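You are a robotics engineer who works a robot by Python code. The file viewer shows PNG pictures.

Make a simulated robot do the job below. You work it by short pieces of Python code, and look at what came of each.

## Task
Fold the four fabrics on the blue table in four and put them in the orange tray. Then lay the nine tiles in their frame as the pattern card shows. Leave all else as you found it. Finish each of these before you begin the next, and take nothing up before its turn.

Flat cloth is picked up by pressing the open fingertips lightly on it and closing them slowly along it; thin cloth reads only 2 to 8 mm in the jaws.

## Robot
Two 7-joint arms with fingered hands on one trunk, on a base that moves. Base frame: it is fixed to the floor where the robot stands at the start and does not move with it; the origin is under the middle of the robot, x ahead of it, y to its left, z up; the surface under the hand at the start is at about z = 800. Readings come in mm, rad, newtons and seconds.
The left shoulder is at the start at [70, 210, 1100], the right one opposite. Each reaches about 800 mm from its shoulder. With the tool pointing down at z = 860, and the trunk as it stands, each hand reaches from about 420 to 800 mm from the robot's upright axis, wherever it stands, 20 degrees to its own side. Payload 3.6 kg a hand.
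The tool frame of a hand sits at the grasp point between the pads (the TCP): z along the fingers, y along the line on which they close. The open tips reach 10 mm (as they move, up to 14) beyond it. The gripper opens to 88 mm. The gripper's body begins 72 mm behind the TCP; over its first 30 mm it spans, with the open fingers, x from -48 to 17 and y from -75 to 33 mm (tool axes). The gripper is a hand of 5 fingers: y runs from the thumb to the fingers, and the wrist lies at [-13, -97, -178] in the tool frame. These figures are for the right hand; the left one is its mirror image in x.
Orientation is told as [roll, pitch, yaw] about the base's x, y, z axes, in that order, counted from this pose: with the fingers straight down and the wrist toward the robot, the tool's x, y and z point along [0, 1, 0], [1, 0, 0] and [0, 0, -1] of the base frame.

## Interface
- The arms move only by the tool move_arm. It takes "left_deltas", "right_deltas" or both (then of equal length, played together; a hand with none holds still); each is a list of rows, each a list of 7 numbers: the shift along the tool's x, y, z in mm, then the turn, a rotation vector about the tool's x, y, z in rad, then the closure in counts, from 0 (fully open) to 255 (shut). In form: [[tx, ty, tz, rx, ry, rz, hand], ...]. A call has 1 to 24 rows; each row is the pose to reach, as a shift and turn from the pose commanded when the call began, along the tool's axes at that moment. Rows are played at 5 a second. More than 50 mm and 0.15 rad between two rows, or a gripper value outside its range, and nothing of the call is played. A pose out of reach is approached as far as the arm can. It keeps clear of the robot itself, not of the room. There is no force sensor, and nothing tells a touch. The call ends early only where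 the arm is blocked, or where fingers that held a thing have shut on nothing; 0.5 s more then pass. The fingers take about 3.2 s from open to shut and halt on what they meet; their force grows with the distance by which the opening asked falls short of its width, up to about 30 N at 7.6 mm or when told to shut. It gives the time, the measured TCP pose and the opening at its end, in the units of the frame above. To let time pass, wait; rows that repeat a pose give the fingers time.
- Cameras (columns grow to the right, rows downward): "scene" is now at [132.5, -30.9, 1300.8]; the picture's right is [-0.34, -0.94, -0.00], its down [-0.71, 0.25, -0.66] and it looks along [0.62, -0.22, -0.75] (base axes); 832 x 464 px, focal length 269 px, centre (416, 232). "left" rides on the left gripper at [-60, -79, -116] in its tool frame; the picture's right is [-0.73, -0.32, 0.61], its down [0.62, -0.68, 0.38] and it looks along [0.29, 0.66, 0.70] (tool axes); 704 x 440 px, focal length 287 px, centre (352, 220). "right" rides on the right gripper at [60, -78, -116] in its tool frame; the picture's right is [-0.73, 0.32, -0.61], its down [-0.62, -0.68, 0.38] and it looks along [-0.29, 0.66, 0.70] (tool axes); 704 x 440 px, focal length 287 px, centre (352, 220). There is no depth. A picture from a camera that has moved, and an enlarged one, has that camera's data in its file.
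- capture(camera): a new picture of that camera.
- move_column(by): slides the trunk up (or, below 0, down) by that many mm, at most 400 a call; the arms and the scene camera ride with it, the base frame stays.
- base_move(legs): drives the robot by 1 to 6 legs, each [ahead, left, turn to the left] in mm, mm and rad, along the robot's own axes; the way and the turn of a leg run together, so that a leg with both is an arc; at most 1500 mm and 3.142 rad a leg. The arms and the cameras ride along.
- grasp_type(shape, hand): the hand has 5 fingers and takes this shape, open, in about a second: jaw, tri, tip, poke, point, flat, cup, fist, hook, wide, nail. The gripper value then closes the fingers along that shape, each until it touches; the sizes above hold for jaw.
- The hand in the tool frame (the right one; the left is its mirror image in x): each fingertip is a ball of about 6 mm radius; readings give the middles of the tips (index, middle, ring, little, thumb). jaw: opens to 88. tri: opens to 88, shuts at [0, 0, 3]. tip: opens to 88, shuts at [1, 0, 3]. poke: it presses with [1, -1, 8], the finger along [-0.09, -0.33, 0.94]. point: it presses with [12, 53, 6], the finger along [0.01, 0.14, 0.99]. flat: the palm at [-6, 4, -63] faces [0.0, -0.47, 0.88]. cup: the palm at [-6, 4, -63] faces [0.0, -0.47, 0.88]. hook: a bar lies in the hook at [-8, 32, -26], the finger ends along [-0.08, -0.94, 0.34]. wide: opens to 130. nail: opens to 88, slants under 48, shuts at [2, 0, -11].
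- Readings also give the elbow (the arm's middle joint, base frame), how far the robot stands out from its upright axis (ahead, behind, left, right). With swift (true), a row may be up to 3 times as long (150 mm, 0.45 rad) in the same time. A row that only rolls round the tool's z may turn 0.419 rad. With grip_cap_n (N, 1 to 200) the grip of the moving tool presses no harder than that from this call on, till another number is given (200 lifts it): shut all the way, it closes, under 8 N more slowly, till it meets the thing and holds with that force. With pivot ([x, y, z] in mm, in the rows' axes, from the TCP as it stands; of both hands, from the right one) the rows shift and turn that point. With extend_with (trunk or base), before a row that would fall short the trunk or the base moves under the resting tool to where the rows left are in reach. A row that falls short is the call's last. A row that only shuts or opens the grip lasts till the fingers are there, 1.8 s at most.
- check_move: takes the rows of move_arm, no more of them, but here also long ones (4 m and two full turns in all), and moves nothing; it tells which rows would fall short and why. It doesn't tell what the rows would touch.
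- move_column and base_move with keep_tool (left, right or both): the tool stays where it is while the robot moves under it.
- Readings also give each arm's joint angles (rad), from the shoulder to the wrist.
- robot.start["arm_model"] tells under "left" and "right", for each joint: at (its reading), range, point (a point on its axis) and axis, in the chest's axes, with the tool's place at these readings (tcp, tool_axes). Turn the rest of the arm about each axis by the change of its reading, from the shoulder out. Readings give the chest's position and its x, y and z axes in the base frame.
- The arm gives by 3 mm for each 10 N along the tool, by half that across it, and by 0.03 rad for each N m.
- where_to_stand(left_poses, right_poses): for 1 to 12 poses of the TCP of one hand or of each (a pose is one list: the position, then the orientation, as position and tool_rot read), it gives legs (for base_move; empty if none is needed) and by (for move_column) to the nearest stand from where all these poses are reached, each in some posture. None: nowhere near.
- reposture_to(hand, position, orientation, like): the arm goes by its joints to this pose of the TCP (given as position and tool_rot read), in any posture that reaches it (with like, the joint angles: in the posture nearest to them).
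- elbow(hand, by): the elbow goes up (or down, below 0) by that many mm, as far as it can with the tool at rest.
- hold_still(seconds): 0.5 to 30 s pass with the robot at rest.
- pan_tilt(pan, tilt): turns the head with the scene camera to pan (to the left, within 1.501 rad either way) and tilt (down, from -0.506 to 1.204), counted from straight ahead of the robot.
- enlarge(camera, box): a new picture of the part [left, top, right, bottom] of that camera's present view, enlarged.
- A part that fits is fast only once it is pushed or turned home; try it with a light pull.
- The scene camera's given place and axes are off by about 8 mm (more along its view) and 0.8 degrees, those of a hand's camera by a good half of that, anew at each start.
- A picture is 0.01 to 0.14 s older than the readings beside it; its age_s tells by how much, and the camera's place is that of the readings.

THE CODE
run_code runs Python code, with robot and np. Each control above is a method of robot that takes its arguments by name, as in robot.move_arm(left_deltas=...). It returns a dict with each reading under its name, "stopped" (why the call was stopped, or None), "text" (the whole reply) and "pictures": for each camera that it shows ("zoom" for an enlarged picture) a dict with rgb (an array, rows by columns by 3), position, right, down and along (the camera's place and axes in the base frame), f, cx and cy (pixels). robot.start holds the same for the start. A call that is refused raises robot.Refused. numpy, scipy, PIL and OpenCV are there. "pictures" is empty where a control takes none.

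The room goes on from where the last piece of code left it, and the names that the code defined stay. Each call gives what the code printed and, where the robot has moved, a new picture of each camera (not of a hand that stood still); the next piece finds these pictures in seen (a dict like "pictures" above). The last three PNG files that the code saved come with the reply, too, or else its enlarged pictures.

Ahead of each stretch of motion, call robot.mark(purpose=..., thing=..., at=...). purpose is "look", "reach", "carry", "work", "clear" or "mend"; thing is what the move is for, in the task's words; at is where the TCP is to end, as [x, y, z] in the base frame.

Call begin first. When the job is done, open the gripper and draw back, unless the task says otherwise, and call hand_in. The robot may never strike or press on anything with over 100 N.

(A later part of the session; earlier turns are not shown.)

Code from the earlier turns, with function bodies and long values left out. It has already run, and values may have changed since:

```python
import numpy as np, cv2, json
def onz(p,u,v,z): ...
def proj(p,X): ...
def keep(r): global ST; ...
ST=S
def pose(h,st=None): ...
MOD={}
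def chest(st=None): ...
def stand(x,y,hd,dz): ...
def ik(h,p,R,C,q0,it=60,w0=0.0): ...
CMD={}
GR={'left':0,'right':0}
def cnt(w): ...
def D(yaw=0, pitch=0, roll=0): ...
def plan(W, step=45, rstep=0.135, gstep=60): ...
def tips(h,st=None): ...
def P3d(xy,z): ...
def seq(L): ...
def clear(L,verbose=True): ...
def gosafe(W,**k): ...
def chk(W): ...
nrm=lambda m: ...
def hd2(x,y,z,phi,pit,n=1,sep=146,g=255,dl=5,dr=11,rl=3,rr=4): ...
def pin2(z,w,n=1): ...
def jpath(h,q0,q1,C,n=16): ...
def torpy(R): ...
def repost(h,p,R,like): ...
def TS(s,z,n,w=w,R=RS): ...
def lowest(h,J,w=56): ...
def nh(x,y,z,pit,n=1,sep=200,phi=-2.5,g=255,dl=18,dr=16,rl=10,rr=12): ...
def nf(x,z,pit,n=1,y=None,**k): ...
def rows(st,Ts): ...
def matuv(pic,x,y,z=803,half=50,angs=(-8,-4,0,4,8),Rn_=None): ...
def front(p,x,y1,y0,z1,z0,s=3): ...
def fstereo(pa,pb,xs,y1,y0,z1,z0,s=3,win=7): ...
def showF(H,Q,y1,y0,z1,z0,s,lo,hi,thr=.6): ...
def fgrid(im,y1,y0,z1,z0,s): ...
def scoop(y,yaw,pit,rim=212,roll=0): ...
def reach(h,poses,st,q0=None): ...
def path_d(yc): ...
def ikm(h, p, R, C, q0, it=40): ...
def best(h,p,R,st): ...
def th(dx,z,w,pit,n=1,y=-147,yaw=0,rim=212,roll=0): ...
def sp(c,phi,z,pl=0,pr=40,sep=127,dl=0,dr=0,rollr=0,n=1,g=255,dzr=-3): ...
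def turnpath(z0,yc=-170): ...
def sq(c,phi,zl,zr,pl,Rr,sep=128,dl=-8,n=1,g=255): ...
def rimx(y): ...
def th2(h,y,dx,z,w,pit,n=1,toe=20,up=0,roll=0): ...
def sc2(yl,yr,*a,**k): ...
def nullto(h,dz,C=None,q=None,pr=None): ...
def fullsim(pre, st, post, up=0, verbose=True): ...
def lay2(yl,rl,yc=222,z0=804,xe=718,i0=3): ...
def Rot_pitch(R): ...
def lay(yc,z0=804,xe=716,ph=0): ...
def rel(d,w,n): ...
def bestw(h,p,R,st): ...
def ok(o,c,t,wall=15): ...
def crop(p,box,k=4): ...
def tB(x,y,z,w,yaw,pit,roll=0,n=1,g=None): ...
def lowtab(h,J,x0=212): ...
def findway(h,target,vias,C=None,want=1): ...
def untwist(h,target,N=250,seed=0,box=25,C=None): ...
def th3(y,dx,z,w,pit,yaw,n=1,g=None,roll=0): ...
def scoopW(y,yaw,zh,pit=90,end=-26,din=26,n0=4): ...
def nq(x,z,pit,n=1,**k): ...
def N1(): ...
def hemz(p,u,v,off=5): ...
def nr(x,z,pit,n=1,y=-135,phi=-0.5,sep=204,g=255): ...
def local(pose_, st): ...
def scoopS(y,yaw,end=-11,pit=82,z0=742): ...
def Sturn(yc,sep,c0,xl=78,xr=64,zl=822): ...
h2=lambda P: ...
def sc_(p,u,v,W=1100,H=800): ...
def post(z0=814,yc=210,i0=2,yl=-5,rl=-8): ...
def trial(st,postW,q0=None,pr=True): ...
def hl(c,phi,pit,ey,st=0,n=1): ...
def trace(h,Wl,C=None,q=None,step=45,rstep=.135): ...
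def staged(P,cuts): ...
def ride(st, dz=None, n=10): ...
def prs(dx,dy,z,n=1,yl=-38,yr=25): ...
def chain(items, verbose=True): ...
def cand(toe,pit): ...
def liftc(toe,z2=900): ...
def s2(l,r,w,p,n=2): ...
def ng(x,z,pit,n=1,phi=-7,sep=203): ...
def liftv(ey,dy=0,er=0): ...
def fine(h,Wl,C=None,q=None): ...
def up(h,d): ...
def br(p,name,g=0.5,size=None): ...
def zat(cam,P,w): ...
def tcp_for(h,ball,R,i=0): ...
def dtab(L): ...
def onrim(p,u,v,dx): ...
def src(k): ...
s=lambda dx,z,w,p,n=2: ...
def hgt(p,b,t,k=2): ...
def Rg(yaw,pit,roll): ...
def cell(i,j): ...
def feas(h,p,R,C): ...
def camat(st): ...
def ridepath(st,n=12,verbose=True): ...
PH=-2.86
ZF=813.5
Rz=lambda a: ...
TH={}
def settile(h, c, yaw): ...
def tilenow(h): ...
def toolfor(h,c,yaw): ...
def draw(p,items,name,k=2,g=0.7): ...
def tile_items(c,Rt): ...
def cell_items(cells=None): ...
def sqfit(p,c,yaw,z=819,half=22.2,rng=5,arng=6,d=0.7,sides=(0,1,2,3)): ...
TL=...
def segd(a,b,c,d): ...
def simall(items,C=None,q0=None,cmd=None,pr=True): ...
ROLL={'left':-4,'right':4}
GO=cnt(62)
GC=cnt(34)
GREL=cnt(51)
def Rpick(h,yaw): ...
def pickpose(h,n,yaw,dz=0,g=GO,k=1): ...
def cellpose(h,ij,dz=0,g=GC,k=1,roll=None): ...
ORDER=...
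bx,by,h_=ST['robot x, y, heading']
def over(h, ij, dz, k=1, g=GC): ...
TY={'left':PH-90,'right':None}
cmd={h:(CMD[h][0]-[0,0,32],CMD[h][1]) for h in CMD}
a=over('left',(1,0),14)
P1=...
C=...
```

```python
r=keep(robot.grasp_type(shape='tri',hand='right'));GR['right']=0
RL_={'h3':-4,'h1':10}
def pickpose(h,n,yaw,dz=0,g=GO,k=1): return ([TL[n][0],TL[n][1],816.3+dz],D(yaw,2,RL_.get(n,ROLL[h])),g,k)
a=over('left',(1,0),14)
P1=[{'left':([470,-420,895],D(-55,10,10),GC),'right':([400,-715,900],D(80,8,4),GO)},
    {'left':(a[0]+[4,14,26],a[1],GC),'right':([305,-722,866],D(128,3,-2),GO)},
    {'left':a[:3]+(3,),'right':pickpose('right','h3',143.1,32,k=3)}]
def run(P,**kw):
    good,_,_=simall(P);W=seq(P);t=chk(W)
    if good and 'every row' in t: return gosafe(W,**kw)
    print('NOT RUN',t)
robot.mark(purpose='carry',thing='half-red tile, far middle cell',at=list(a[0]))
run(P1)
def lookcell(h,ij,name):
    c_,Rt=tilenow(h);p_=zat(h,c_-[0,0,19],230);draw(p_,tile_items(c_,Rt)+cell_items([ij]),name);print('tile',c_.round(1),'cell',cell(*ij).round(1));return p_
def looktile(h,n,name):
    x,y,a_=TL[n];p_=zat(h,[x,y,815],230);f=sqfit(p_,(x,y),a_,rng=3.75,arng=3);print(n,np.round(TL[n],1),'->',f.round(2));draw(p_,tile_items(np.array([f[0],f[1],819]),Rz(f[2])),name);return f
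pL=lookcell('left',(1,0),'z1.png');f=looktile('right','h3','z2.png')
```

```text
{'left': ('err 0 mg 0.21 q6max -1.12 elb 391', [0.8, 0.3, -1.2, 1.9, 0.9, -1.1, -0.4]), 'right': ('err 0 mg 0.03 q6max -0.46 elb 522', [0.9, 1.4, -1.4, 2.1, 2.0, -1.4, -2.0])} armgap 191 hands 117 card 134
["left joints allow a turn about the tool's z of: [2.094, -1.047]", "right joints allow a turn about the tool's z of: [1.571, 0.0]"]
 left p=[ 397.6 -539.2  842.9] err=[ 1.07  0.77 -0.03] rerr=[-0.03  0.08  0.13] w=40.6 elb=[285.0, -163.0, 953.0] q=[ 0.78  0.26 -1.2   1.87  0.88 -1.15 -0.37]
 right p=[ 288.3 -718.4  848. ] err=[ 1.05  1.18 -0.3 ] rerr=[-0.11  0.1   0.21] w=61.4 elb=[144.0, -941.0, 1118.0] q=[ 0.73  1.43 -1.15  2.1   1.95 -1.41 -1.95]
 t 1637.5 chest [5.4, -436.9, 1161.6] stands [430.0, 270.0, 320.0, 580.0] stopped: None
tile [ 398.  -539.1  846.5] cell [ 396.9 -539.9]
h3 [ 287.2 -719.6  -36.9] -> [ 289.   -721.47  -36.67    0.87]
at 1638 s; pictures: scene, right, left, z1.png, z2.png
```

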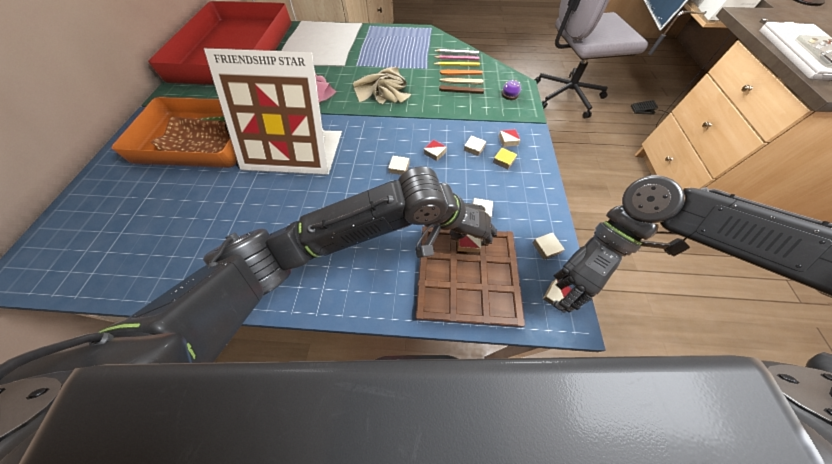

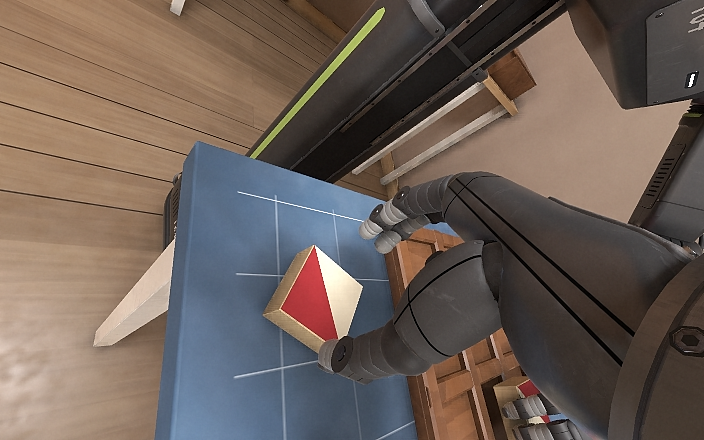

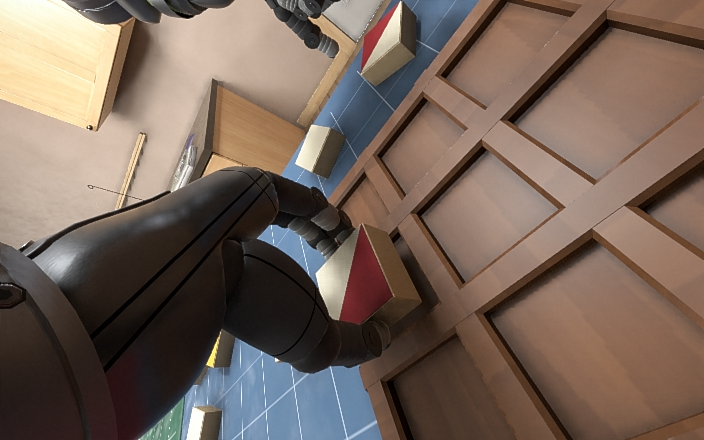

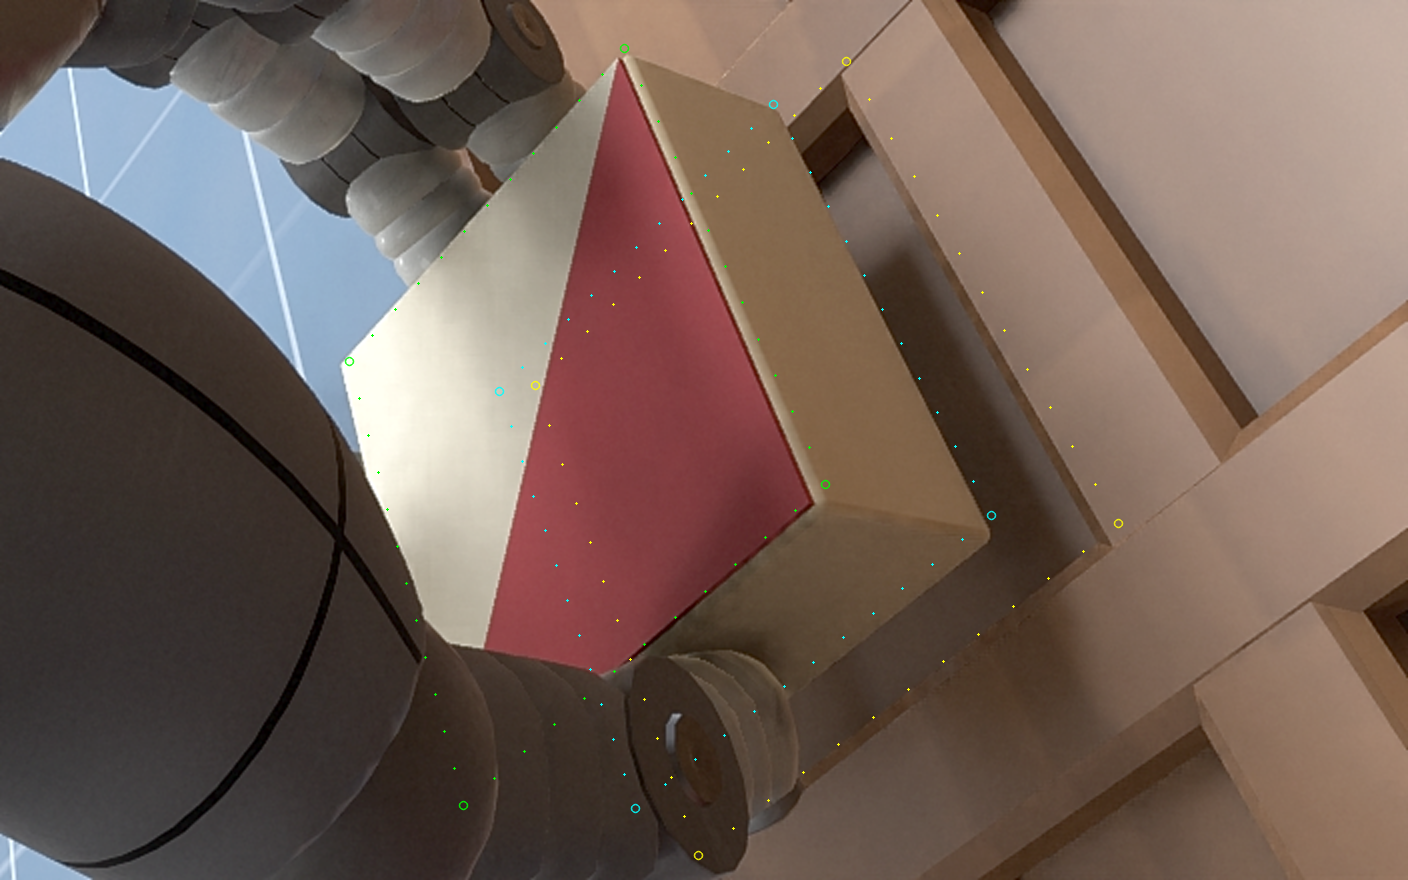

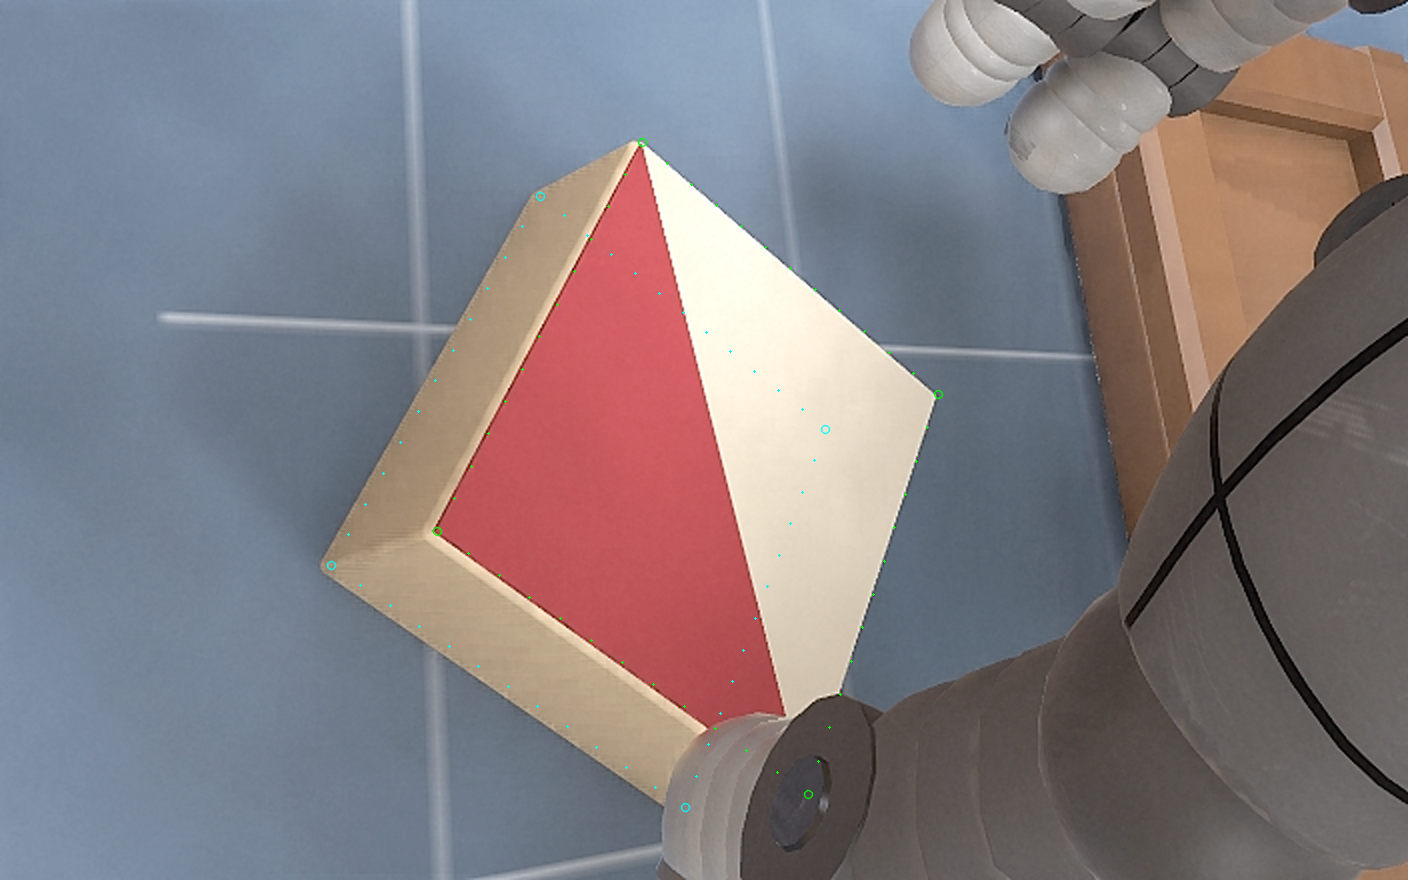

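```python
def corr(h): return CMD[h][0]-pose(h)[0]
TL['h3']=tuple(f[:3]);e=corr('left')*[1,1,0];er=corr('right')*[1,1,0]
a=over('left',(1,0),0.6);pk=pickpose('right','h3',143.3)
P2=[{'left':(a[0]+e+[0,0,5],a[1],GC,2),'right':(pk[0]+er+[0,0,8],pk[1],cnt(58),2)},{'left':(a[0]+e,a[1],GC,3),'right':(pk[0]+er,pk[1],cnt(56),3)}]
if run(P2):
    print('tile now',tilenow('left')[0].round(1),tips('left')[[0,1,4]].round(1))
    pL=lookcell('left',(1,0),'z1.png')
```

```text
{'left': ('err 0 mg 0.27 q6max -1.12 elb 387', [0.8, 0.3, -1.2, 1.8, 0.9, -1.1, -0.4]), 'right': ('err 0 mg 0.03 q6max -1.35 elb 522', [0.7, 1.4, -1.3, 2.0, 1.9, -1.4, -2.0])} armgap 183 hands 122 card 337
["left joints allow a turn about the tool's z of: [2.094, -1.396]", "right joints allow a turn about the tool's z of: [1.571, -1.571]"]
 left p=[ 396.4 -539.8  830.3] err=[0.94 0.93 0.77] rerr=[0.08 0.08 0.15] w=40.6 elb=[280.0, -163.0, 949.0] q=[ 0.76  0.26 -1.22  1.85  0.86 -1.12 -0.39]
 right p=[ 288.7 -721.2  816.4] err=[0.75 1.45 0.1 ] rerr=[ 0.1  -0.06 -0.12] w=56.0 elb=[149.0, -938.0, 1106.0] q=[ 0.68  1.39 -1.18  2.04  1.9  -1.36 -2.01]
 t 1639.0 chest [5.2, -436.9, 1161.6] stands [430.0, 270.0, 320.0, 580.0] stopped: None
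tile now [ 396.8 -539.7  833.9] [[ 388.  -566.5  826.9]
 [ 402.5 -567.   830.7]
 [ 398.3 -513.4  827.2]]
tile [ 396.8 -539.7  833.9] cell [ 396.9 -539.9]
at 1639 s; pictures: scene, right, left, z1.png
```

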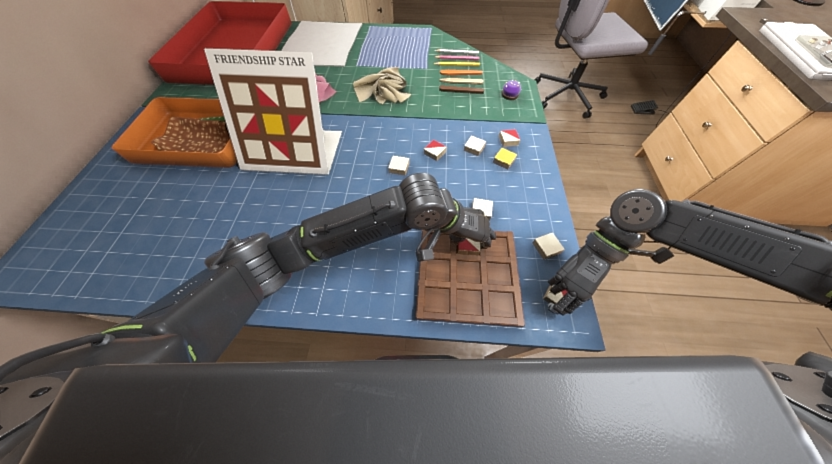

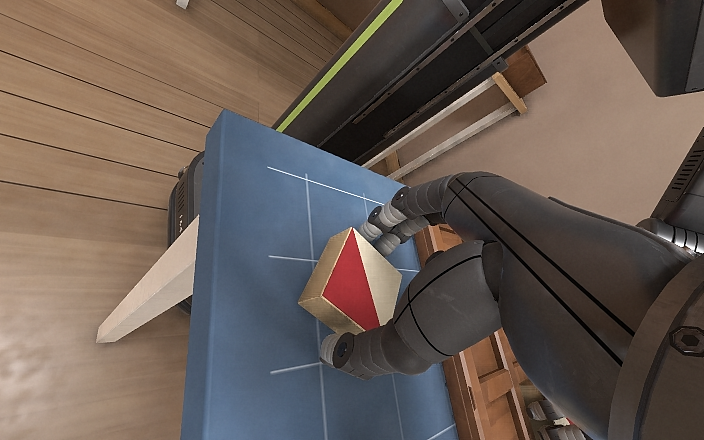

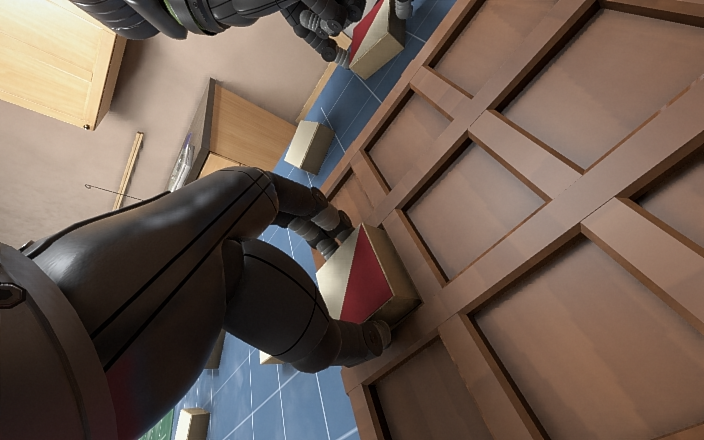

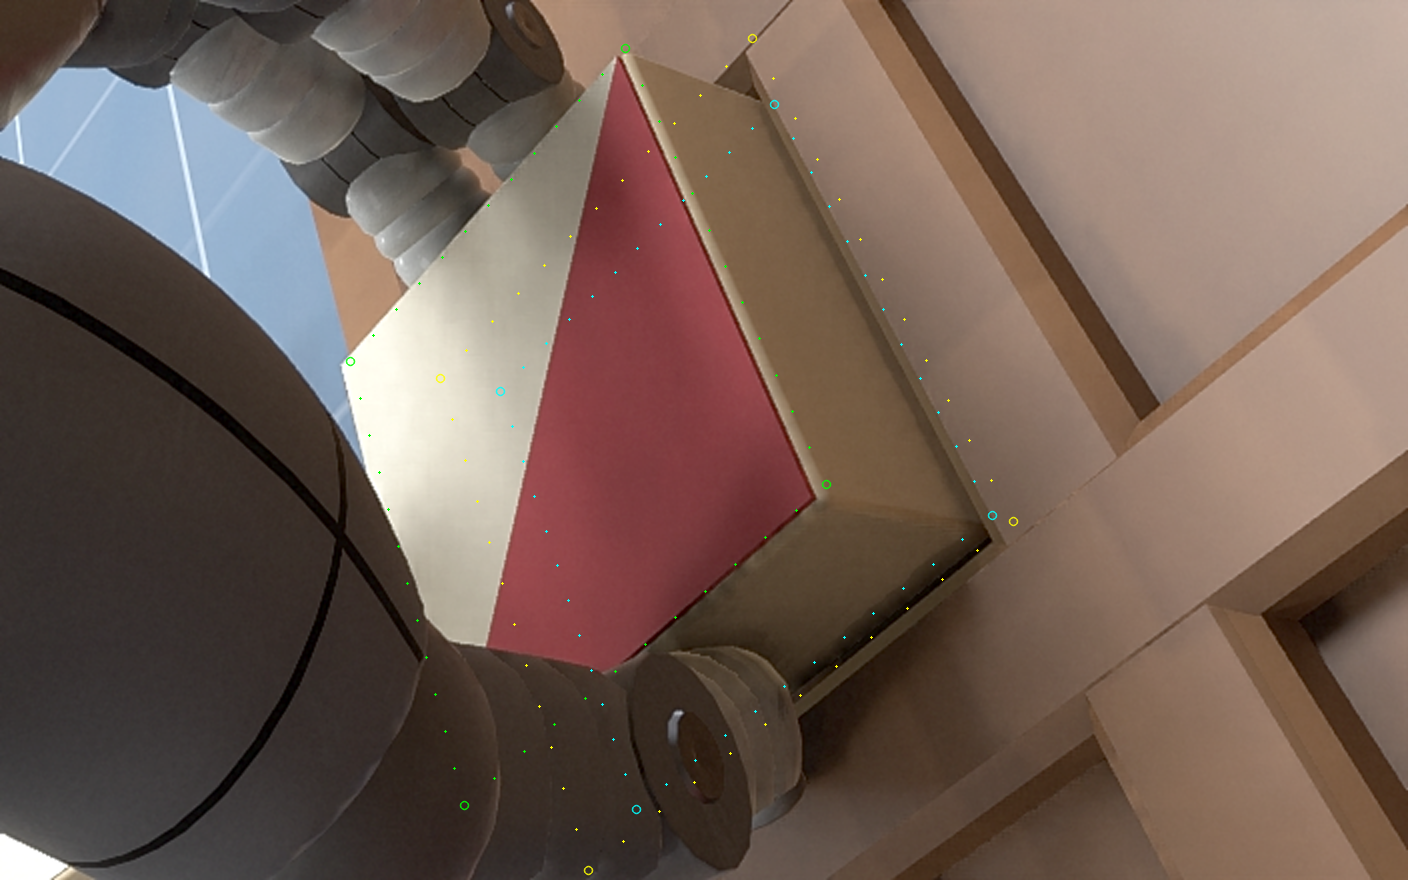

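```python
ZF=814.3
def hold(h,g=None,k=1,dz=0): return (CMD[h][0]+[0,0,dz],CMD[h][1],GR[h] if g is None else g,k)
robot.mark(purpose='clear',thing='half-red tile',at=list(CMD['left'][0]+[0,0,30]))
P3=[{'left':hold('left',GREL,4),'right':hold('right',cnt(44),4)},{'left':hold('left',GREL,3,28),'right':hold('right',GC,3)}]
run(P3,grip_cap_n=10)
def grabbed(h,n,yaw,name):
    x,y,a_=TL[n];p_=zat(h,[x,y,812],230);f=sqfit(p_,(x,y),a_,rng=2.5,arng=3)
    a_=f[2]+90*np.round((yaw-f[2])/90);settile(h,[f[0],f[1],819],a_);TY[h]=PH+(90 if h=='right' else -90)
    print(n,'w',ST[h+'_width'],f.round(2),'in hand',TH[h][0].round(1),'yaw',round(a_,1));draw(p_,tile_items(*tilenow(h)),name);return p_
pR=grabbed('right','h3',143.3,'z1.png')
pS=zat('scene',P3d(cell(1,0),830),90);br(pS,'z2.png',g=0.9)
```

```text
{'left': ('err 0 mg 0.23 q6max -1.12 elb 387', [0.8, 0.2, -1.2, 1.9, 0.9, -1.2, -0.3]), 'right': ('err 0 mg 0.05 q6max -1.37 elb 521', [0.7, 1.4, -1.2, 2.0, 1.9, -1.4, -2.0])} armgap 169 hands 118 card 337
["left joints allow a turn about the tool's z of: [2.094, -0.873]", "right joints allow a turn about the tool's z of: [1.571, -1.571]"]
 left p=[ 396.4 -540.1  857.6] err=[0.94 0.63 0.07] rerr=[-0.03  0.08  0.13] w=51.2 elb=[289.0, -165.0, 958.0] q=[ 0.8   0.25 -1.19  1.9   0.89 -1.18 -0.35]
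 right p=[ 288.9 -721.1  816.4] err=[0.95 1.55 0.1 ] rerr=[ 0.1  -0.06 -0.12] w=41.6 elb=[149.0, -938.0, 1106.0] q=[ 0.68  1.39 -1.18  2.04  1.9  -1.36 -2.01]
 t 1641.5 chest [5.4, -436.9, 1161.6] stands [430.0, 270.0, 320.0, 580.0] stopped: None
h3 w 41.6 [ 288.86 -720.97  -36.97    0.7 ] in hand [-0.3  0.2 -2.6] yaw 143.0
at 1641 s; pictures: scene, right, left, z1.png, z2.png
```

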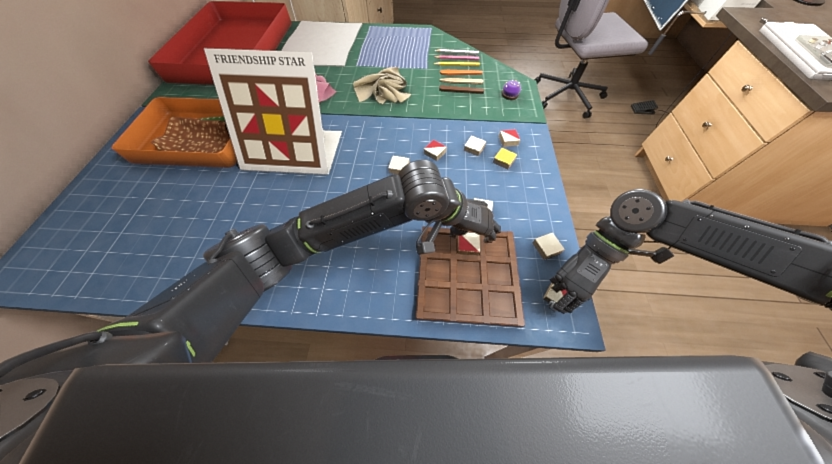

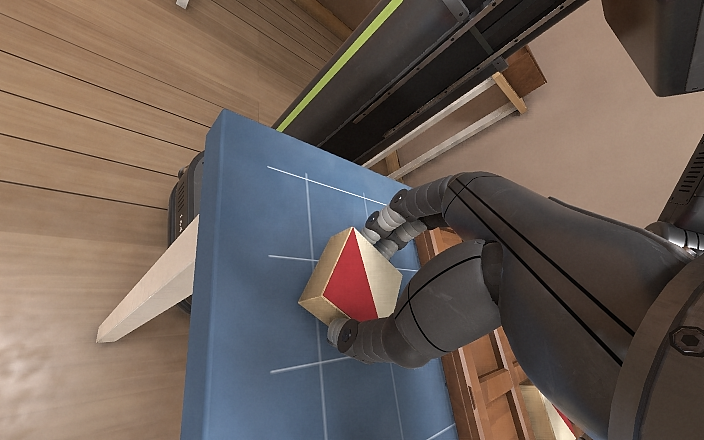

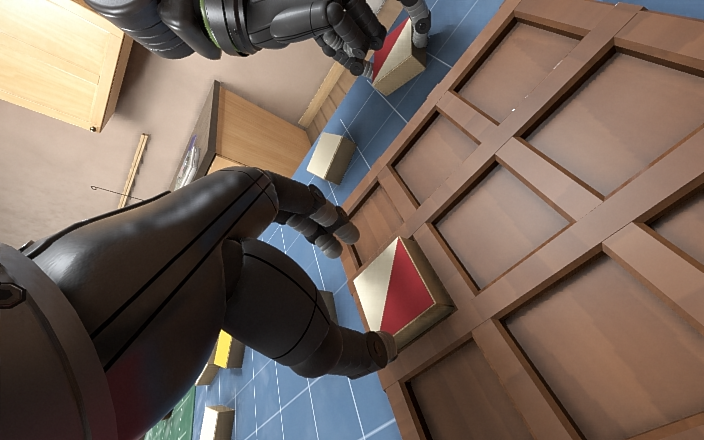

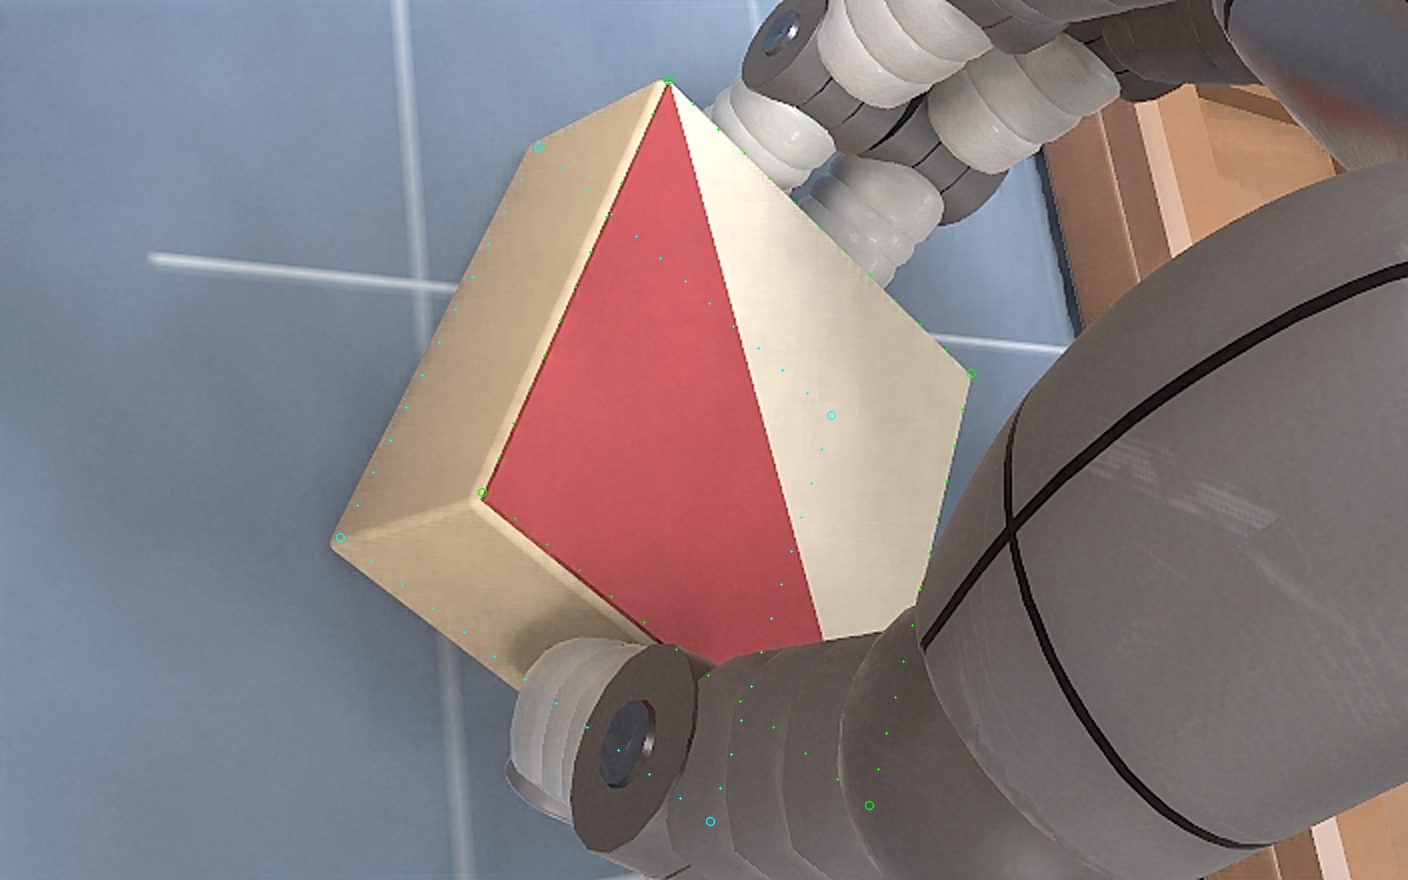

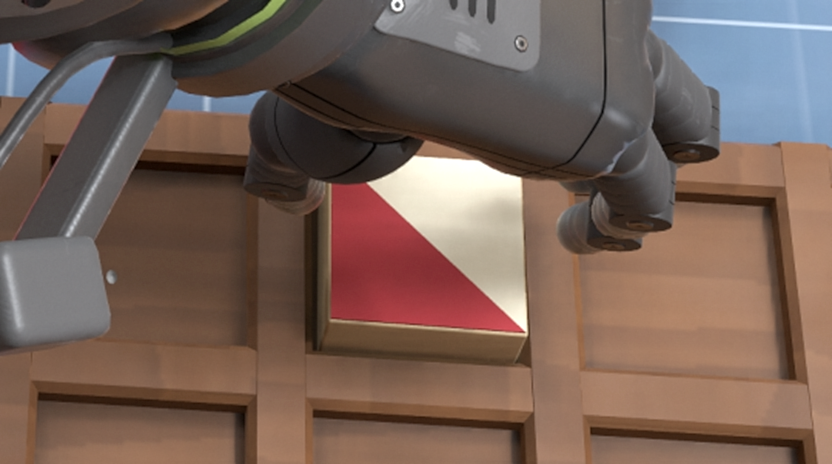

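```python
a=over('right',(0,1),14);pk=pickpose('left','h1',-37.2,34)
P1=[{'left':([430,-520,880],D(-86,3,11),GO),'right':([290,-718,842],D(138,2,-4),GC)},
    {'left':([560,-480,885],D(-58,5,10),GO),'right':([312,-650,874],D(112,2,-2),GC)},
    {'left':(np.array(pk[0])+[-18,6,12],pk[1],GO),'right':(a[0]+[-2,-22,24],a[1],GC)},
    {'left':pk[:3]+(3,),'right':a[:3]+(3,)}]
robot.mark(purpose='carry',thing='half-red tile, left middle cell',at=list(a[0]))
if run(P1):
    pR=lookcell('right',(0,1),'z1.png');f=looktile('left','h1','z2.png')
```

```text
{'left': ('err 0 mg 0.21 q6max -0.86 elb 374', [1.1, -0.2, -0.9, 0.6, 0.6, -0.9, -0.1]), 'right': ('err 0 mg 0.06 q6max -0.94 elb 482', [0.8, 0.9, -1.2, 2.3, 1.1, -1.0, -0.2])} armgap 132 hands 134 card 204
["left joints allow a turn about the tool's z of: [0.175, -0.873]", "right joints allow a turn about the tool's z of: [0.873, -4.014]"]
 left p=[ 696.3 -472.5  850.9] err=[0.3  0.36 0.6 ] rerr=[-0.04 -0.1   0.21] w=61.4 elb=[350.0, -274.0, 1055.0] q=[ 1.16 -0.12 -1.07  0.63  0.74 -0.85 -0.03]
 right p=[ 337.2 -471.9  845.1] err=[1.09 0.98 0.4 ] rerr=[ 0.1  -0.05 -0.21] w=41.5 elb=[245.0, -853.0, 1009.0] q=[ 0.76  0.86 -1.24  2.31  1.04 -0.99 -0.21]
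 t 1645.5 chest [6.4, -436.3, 1162.0] stands [740.0, 270.0, 270.0, 500.0] stopped: None
tile [ 337.3 -471.8  847.7] cell [ 336.2 -472.8]
h1 [ 696.  -472.9  -37.2] -> [ 696.5  -472.99  -37.3     0.8 ]
at 1645 s; pictures: scene, right, left, z1.png, z2.png
```

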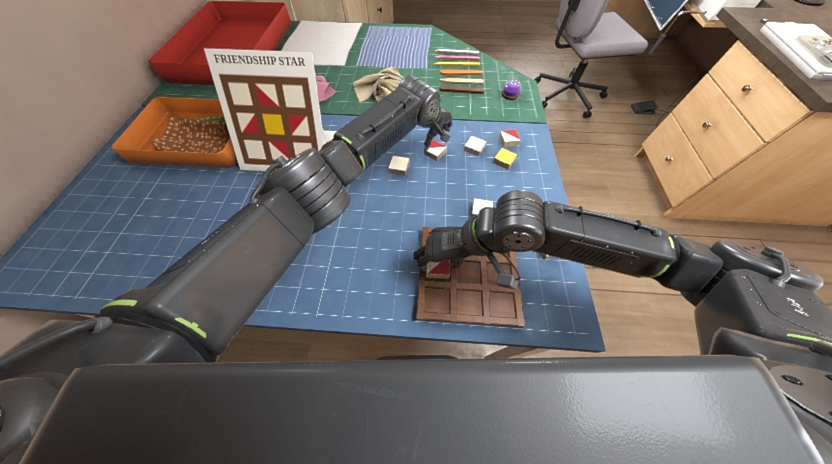

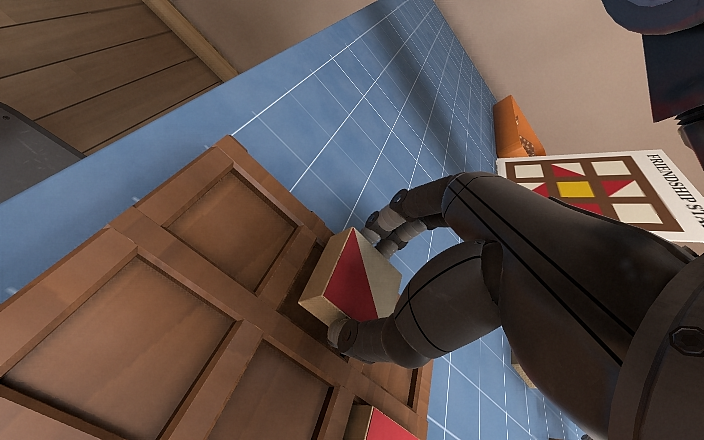

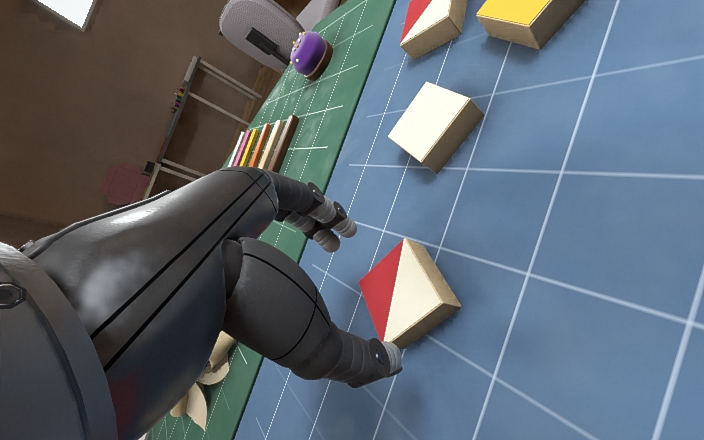

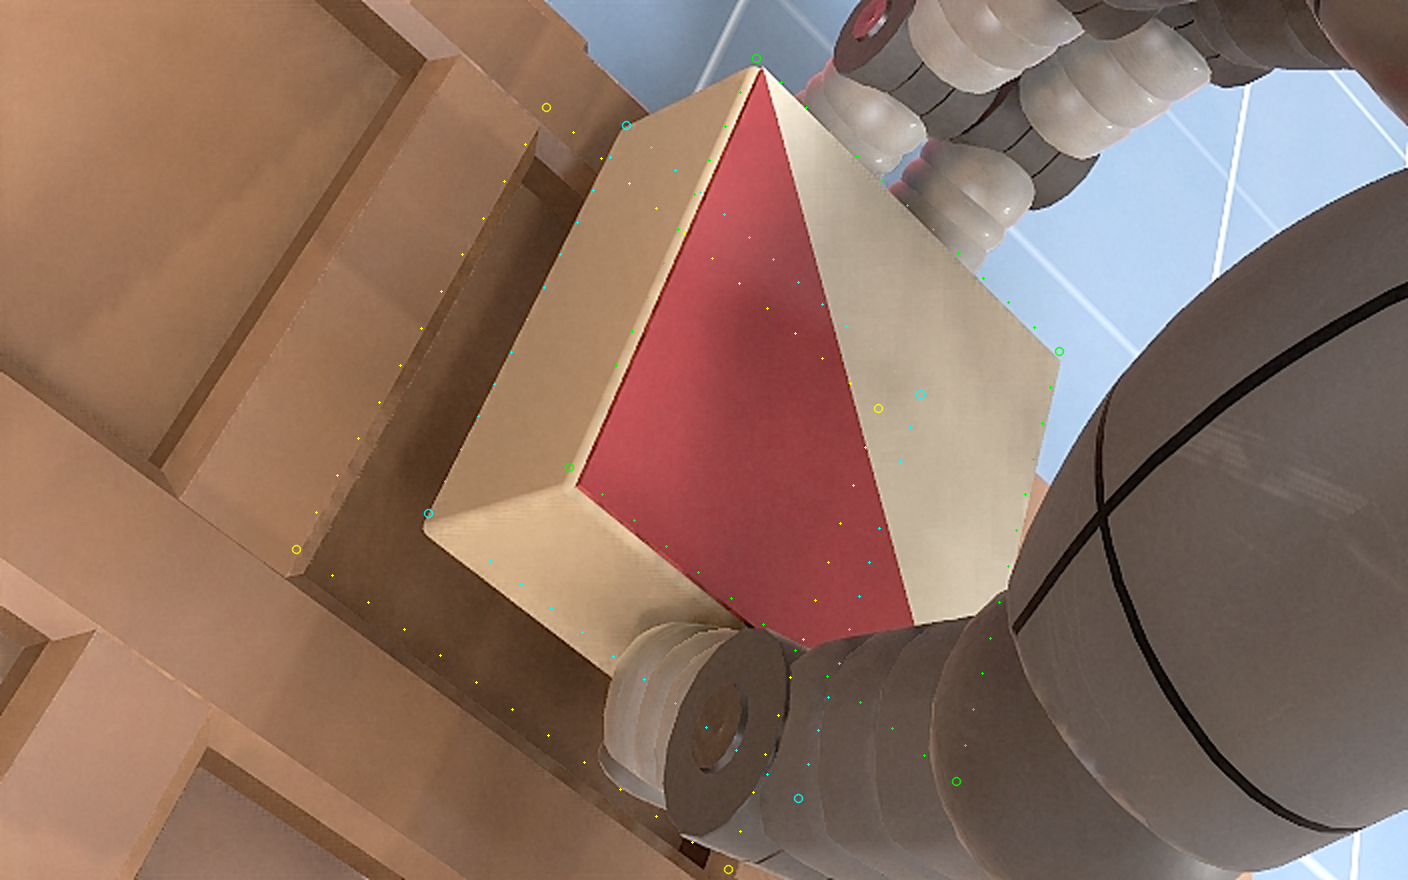

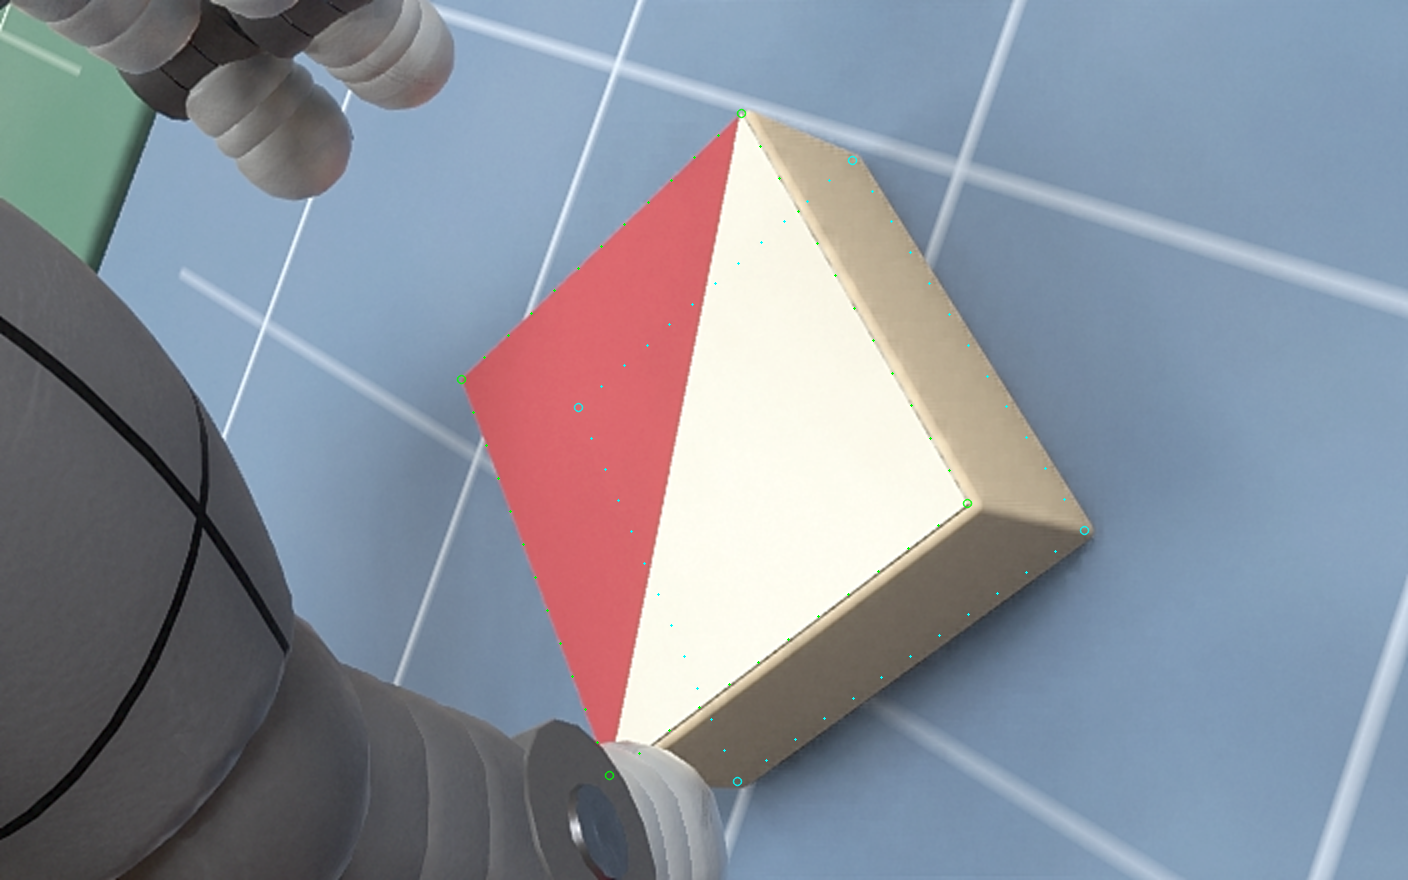

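```python
def relerr(p,h,ij,cp,tp):
    c_,Rt=tilenow(h);CM=cell_items([ij])[0][0];TM=tile_items(c_,Rt)[0][0]
    def off(M,pix):
        d=[]
        for u,v in pix:
            i=np.linalg.norm(proj(p,M)*2-[u,v],axis=1).argmin();d.append((onz(p,u/2,v/2,M[i,2])-M[i])[:2])
        return np.array(d)
    dc,dt=off(CM,cp),off(TM,tp);print('cell off',dc.round(1).tolist(),'tile off',dt.round(1).tolist());return P3d(dc.mean(0)-dt.mean(0),0)
d=relerr(pR,'right',(0,1),[(540,127),(287,577)],[(763,69),(577,484),(1060,364)]);print(d)
def seat(h,ij,d,ho,pk,zs=0.5):
    e=corr(h)*[1,1,0]+d;a=over(h,ij,zs)
    if pk is None: o1=o2=hold(ho)
    else: eo=corr(ho);o1=(np.array(pk[0])+eo+[0,0,8],pk[1],cnt(58),2);o2=(np.array(pk[0])+eo,pk[1],cnt(56),3)
    return run([{h:(a[0]+e+[0,0,6.5],a[1],GC,2),ho:o1},{h:(a[0]+e,a[1],GC,3),ho:o2}])
TL['h1']=tuple(f[:3])
if seat('right',(0,1),d,'left',pickpose('left','h1',-37.3)): pR=lookcell('right',(0,1),'z1.png')
```

```text
cell off [[0.4, -2.4], [0.5, -2.3]] tile off [[1.1, -0.4], [1.1, -0.7], [0.5, -1.2]]
[-0.5  -1.58  0.  ]
{'right': ('err 0 mg 0.21 q6max -0.95 elb 480', [0.7, 0.9, -1.3, 2.3, 1.0, -0.9, -0.2]), 'left': ('err 0 mg 0.18 q6max -0.70 elb 364', [1.2, -0.2, -1.1, 0.4, 0.8, -0.7, -0.1])} armgap 127 hands 185 card 198
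["left joints allow a turn about the tool's z of: [0.0, -0.698]", "right joints allow a turn about the tool's z of: [0.873, -2.618]"]
 right p=[ 335.8 -474.2  831.1] err=[ 1.28  1.24 -0.1 ] rerr=[ 0.1  -0.05 -0.21] w=41.5 elb=[240.0, -855.0, 1005.0] q=[ 0.73  0.87 -1.25  2.29  1.02 -0.96 -0.23]
 left p=[ 697.4 -473.8  815.9] err=[ 1.19 -0.45  0.2 ] rerr=[-0.02 -0.09  0.11] w=55.2 elb=[347.0, -297.0, 1060.0] q=[ 1.19 -0.18 -1.23  0.41  0.93 -0.69 -0.09]
 t 1647.0 chest [6.4, -436.6, 1161.3] stands [740.0, 270.0, 270.0, 500.0] stopped: None
tile [ 335.9 -474.1  833.7] cell [ 336.2 -472.8]
at 1647 s; pictures: scene, right, left, z1.png
```

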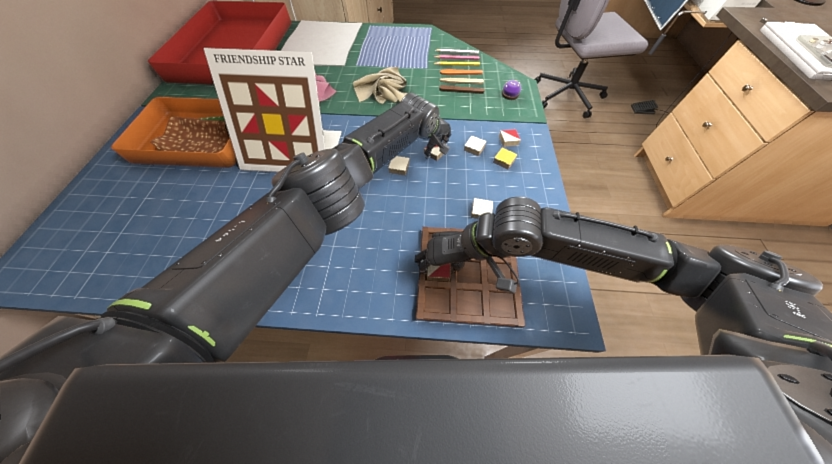

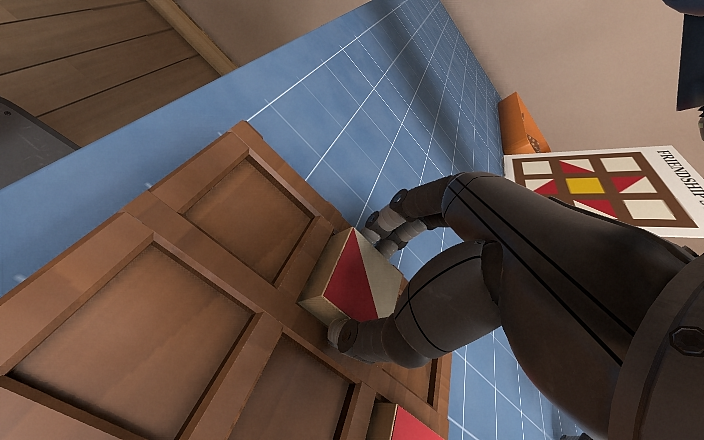

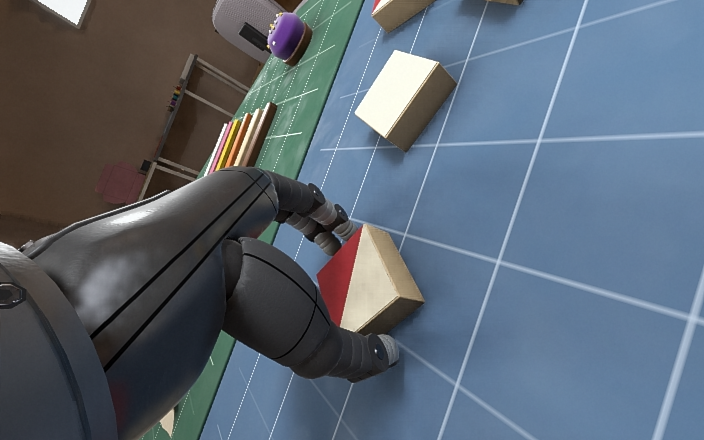

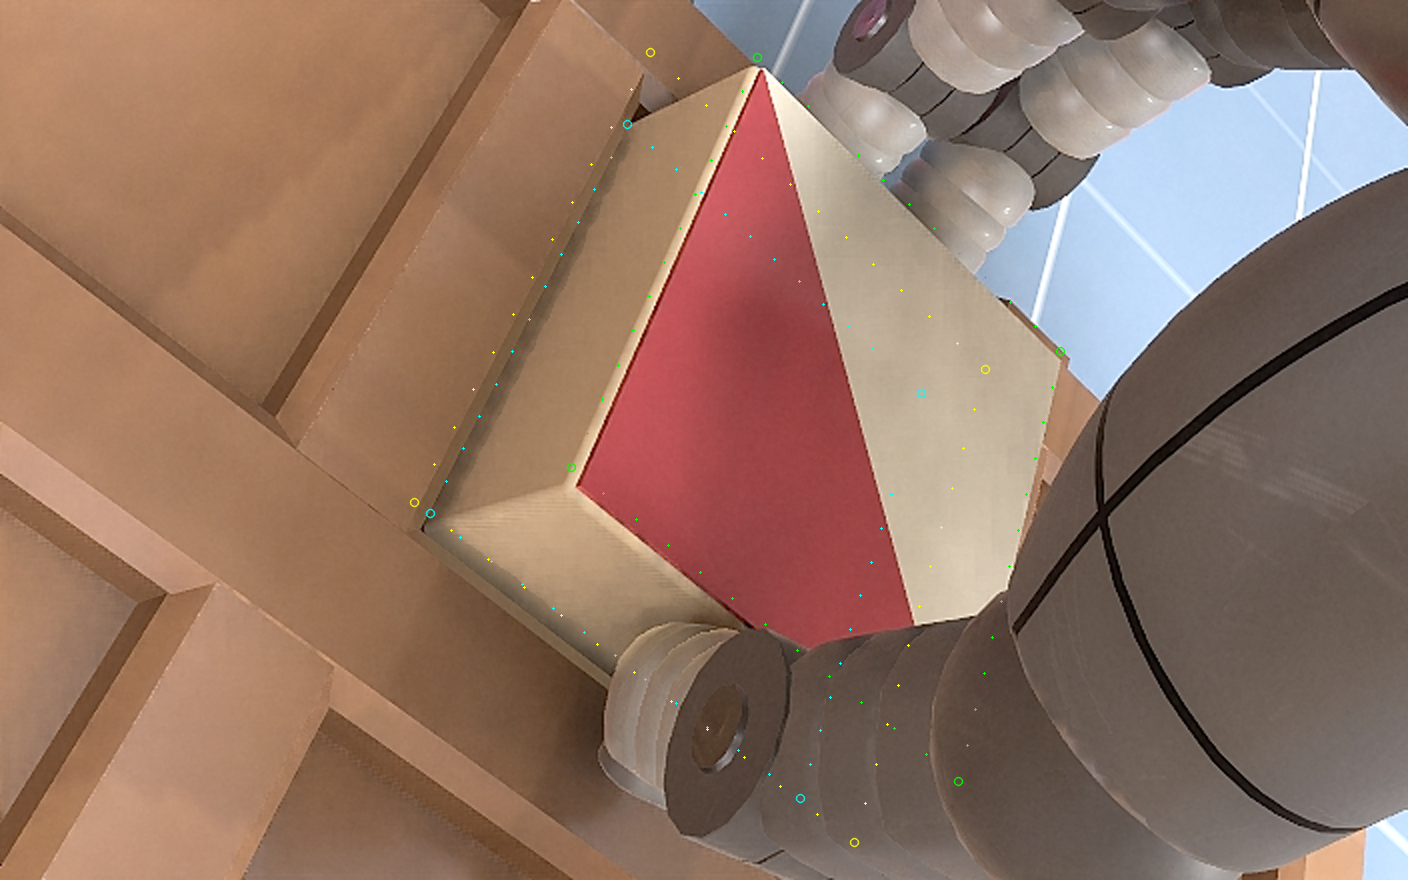

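```python
def swap(hp,hg):
    robot.mark(purpose='clear',thing='tile',at=list(CMD[hp][0]+[0,0,30]))
    P=[{hp:hold(hp,GREL,4),hg:hold(hg,cnt(44),4)},{hp:hold(hp,GREL,3,28),hg:hold(hg,GC,3)}]
    return run([{h:p_[h] for h in('left','right')} for p_ in P],grip_cap_n=10)
if swap('right','left'):
    pL=grabbed('left','h1',-37.3,'z1.png')
```

```text
{'left': ('err 0 mg 0.20 q6max -0.68 elb 367', [1.2, -0.2, -1.2, 0.4, 0.9, -0.7, -0.1]), 'right': ('err 0 mg 0.17 q6max -0.95 elb 480', [0.8, 0.9, -1.2, 2.3, 1.1, -1.0, -0.2])} armgap 117 hands 177 card 198
["left joints allow a turn about the tool's z of: [0.0, -0.698]", "right joints allow a turn about the tool's z of: [0.698, -2.618]"]
 left p=[ 697.4 -473.9  815.9] err=[ 1.19 -0.55  0.2 ] rerr=[-0.02 -0.09  0.11] w=41.5 elb=[347.0, -297.0, 1060.0] q=[ 1.19 -0.19 -1.23  0.41  0.93 -0.69 -0.09]
 right p=[ 335.7 -474.2  859.2] err=[1.18 1.24 0.  ] rerr=[ 0.1  -0.05 -0.21] w=52.6 elb=[247.0, -856.0, 1015.1] q=[ 0.78  0.88 -1.22  2.34  1.07 -1.02 -0.19]
 t 1649.4 chest [6.4, -436.5, 1161.3] stands [740.0, 270.0, 270.0, 500.0] stopped: None
h1 w 41.5 [ 698.23 -474.65  -36.57    0.43] in hand [ 0.4  1.2 -3. ] yaw -36.6
at 1649 s; pictures: scene, right, left, z1.png
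```

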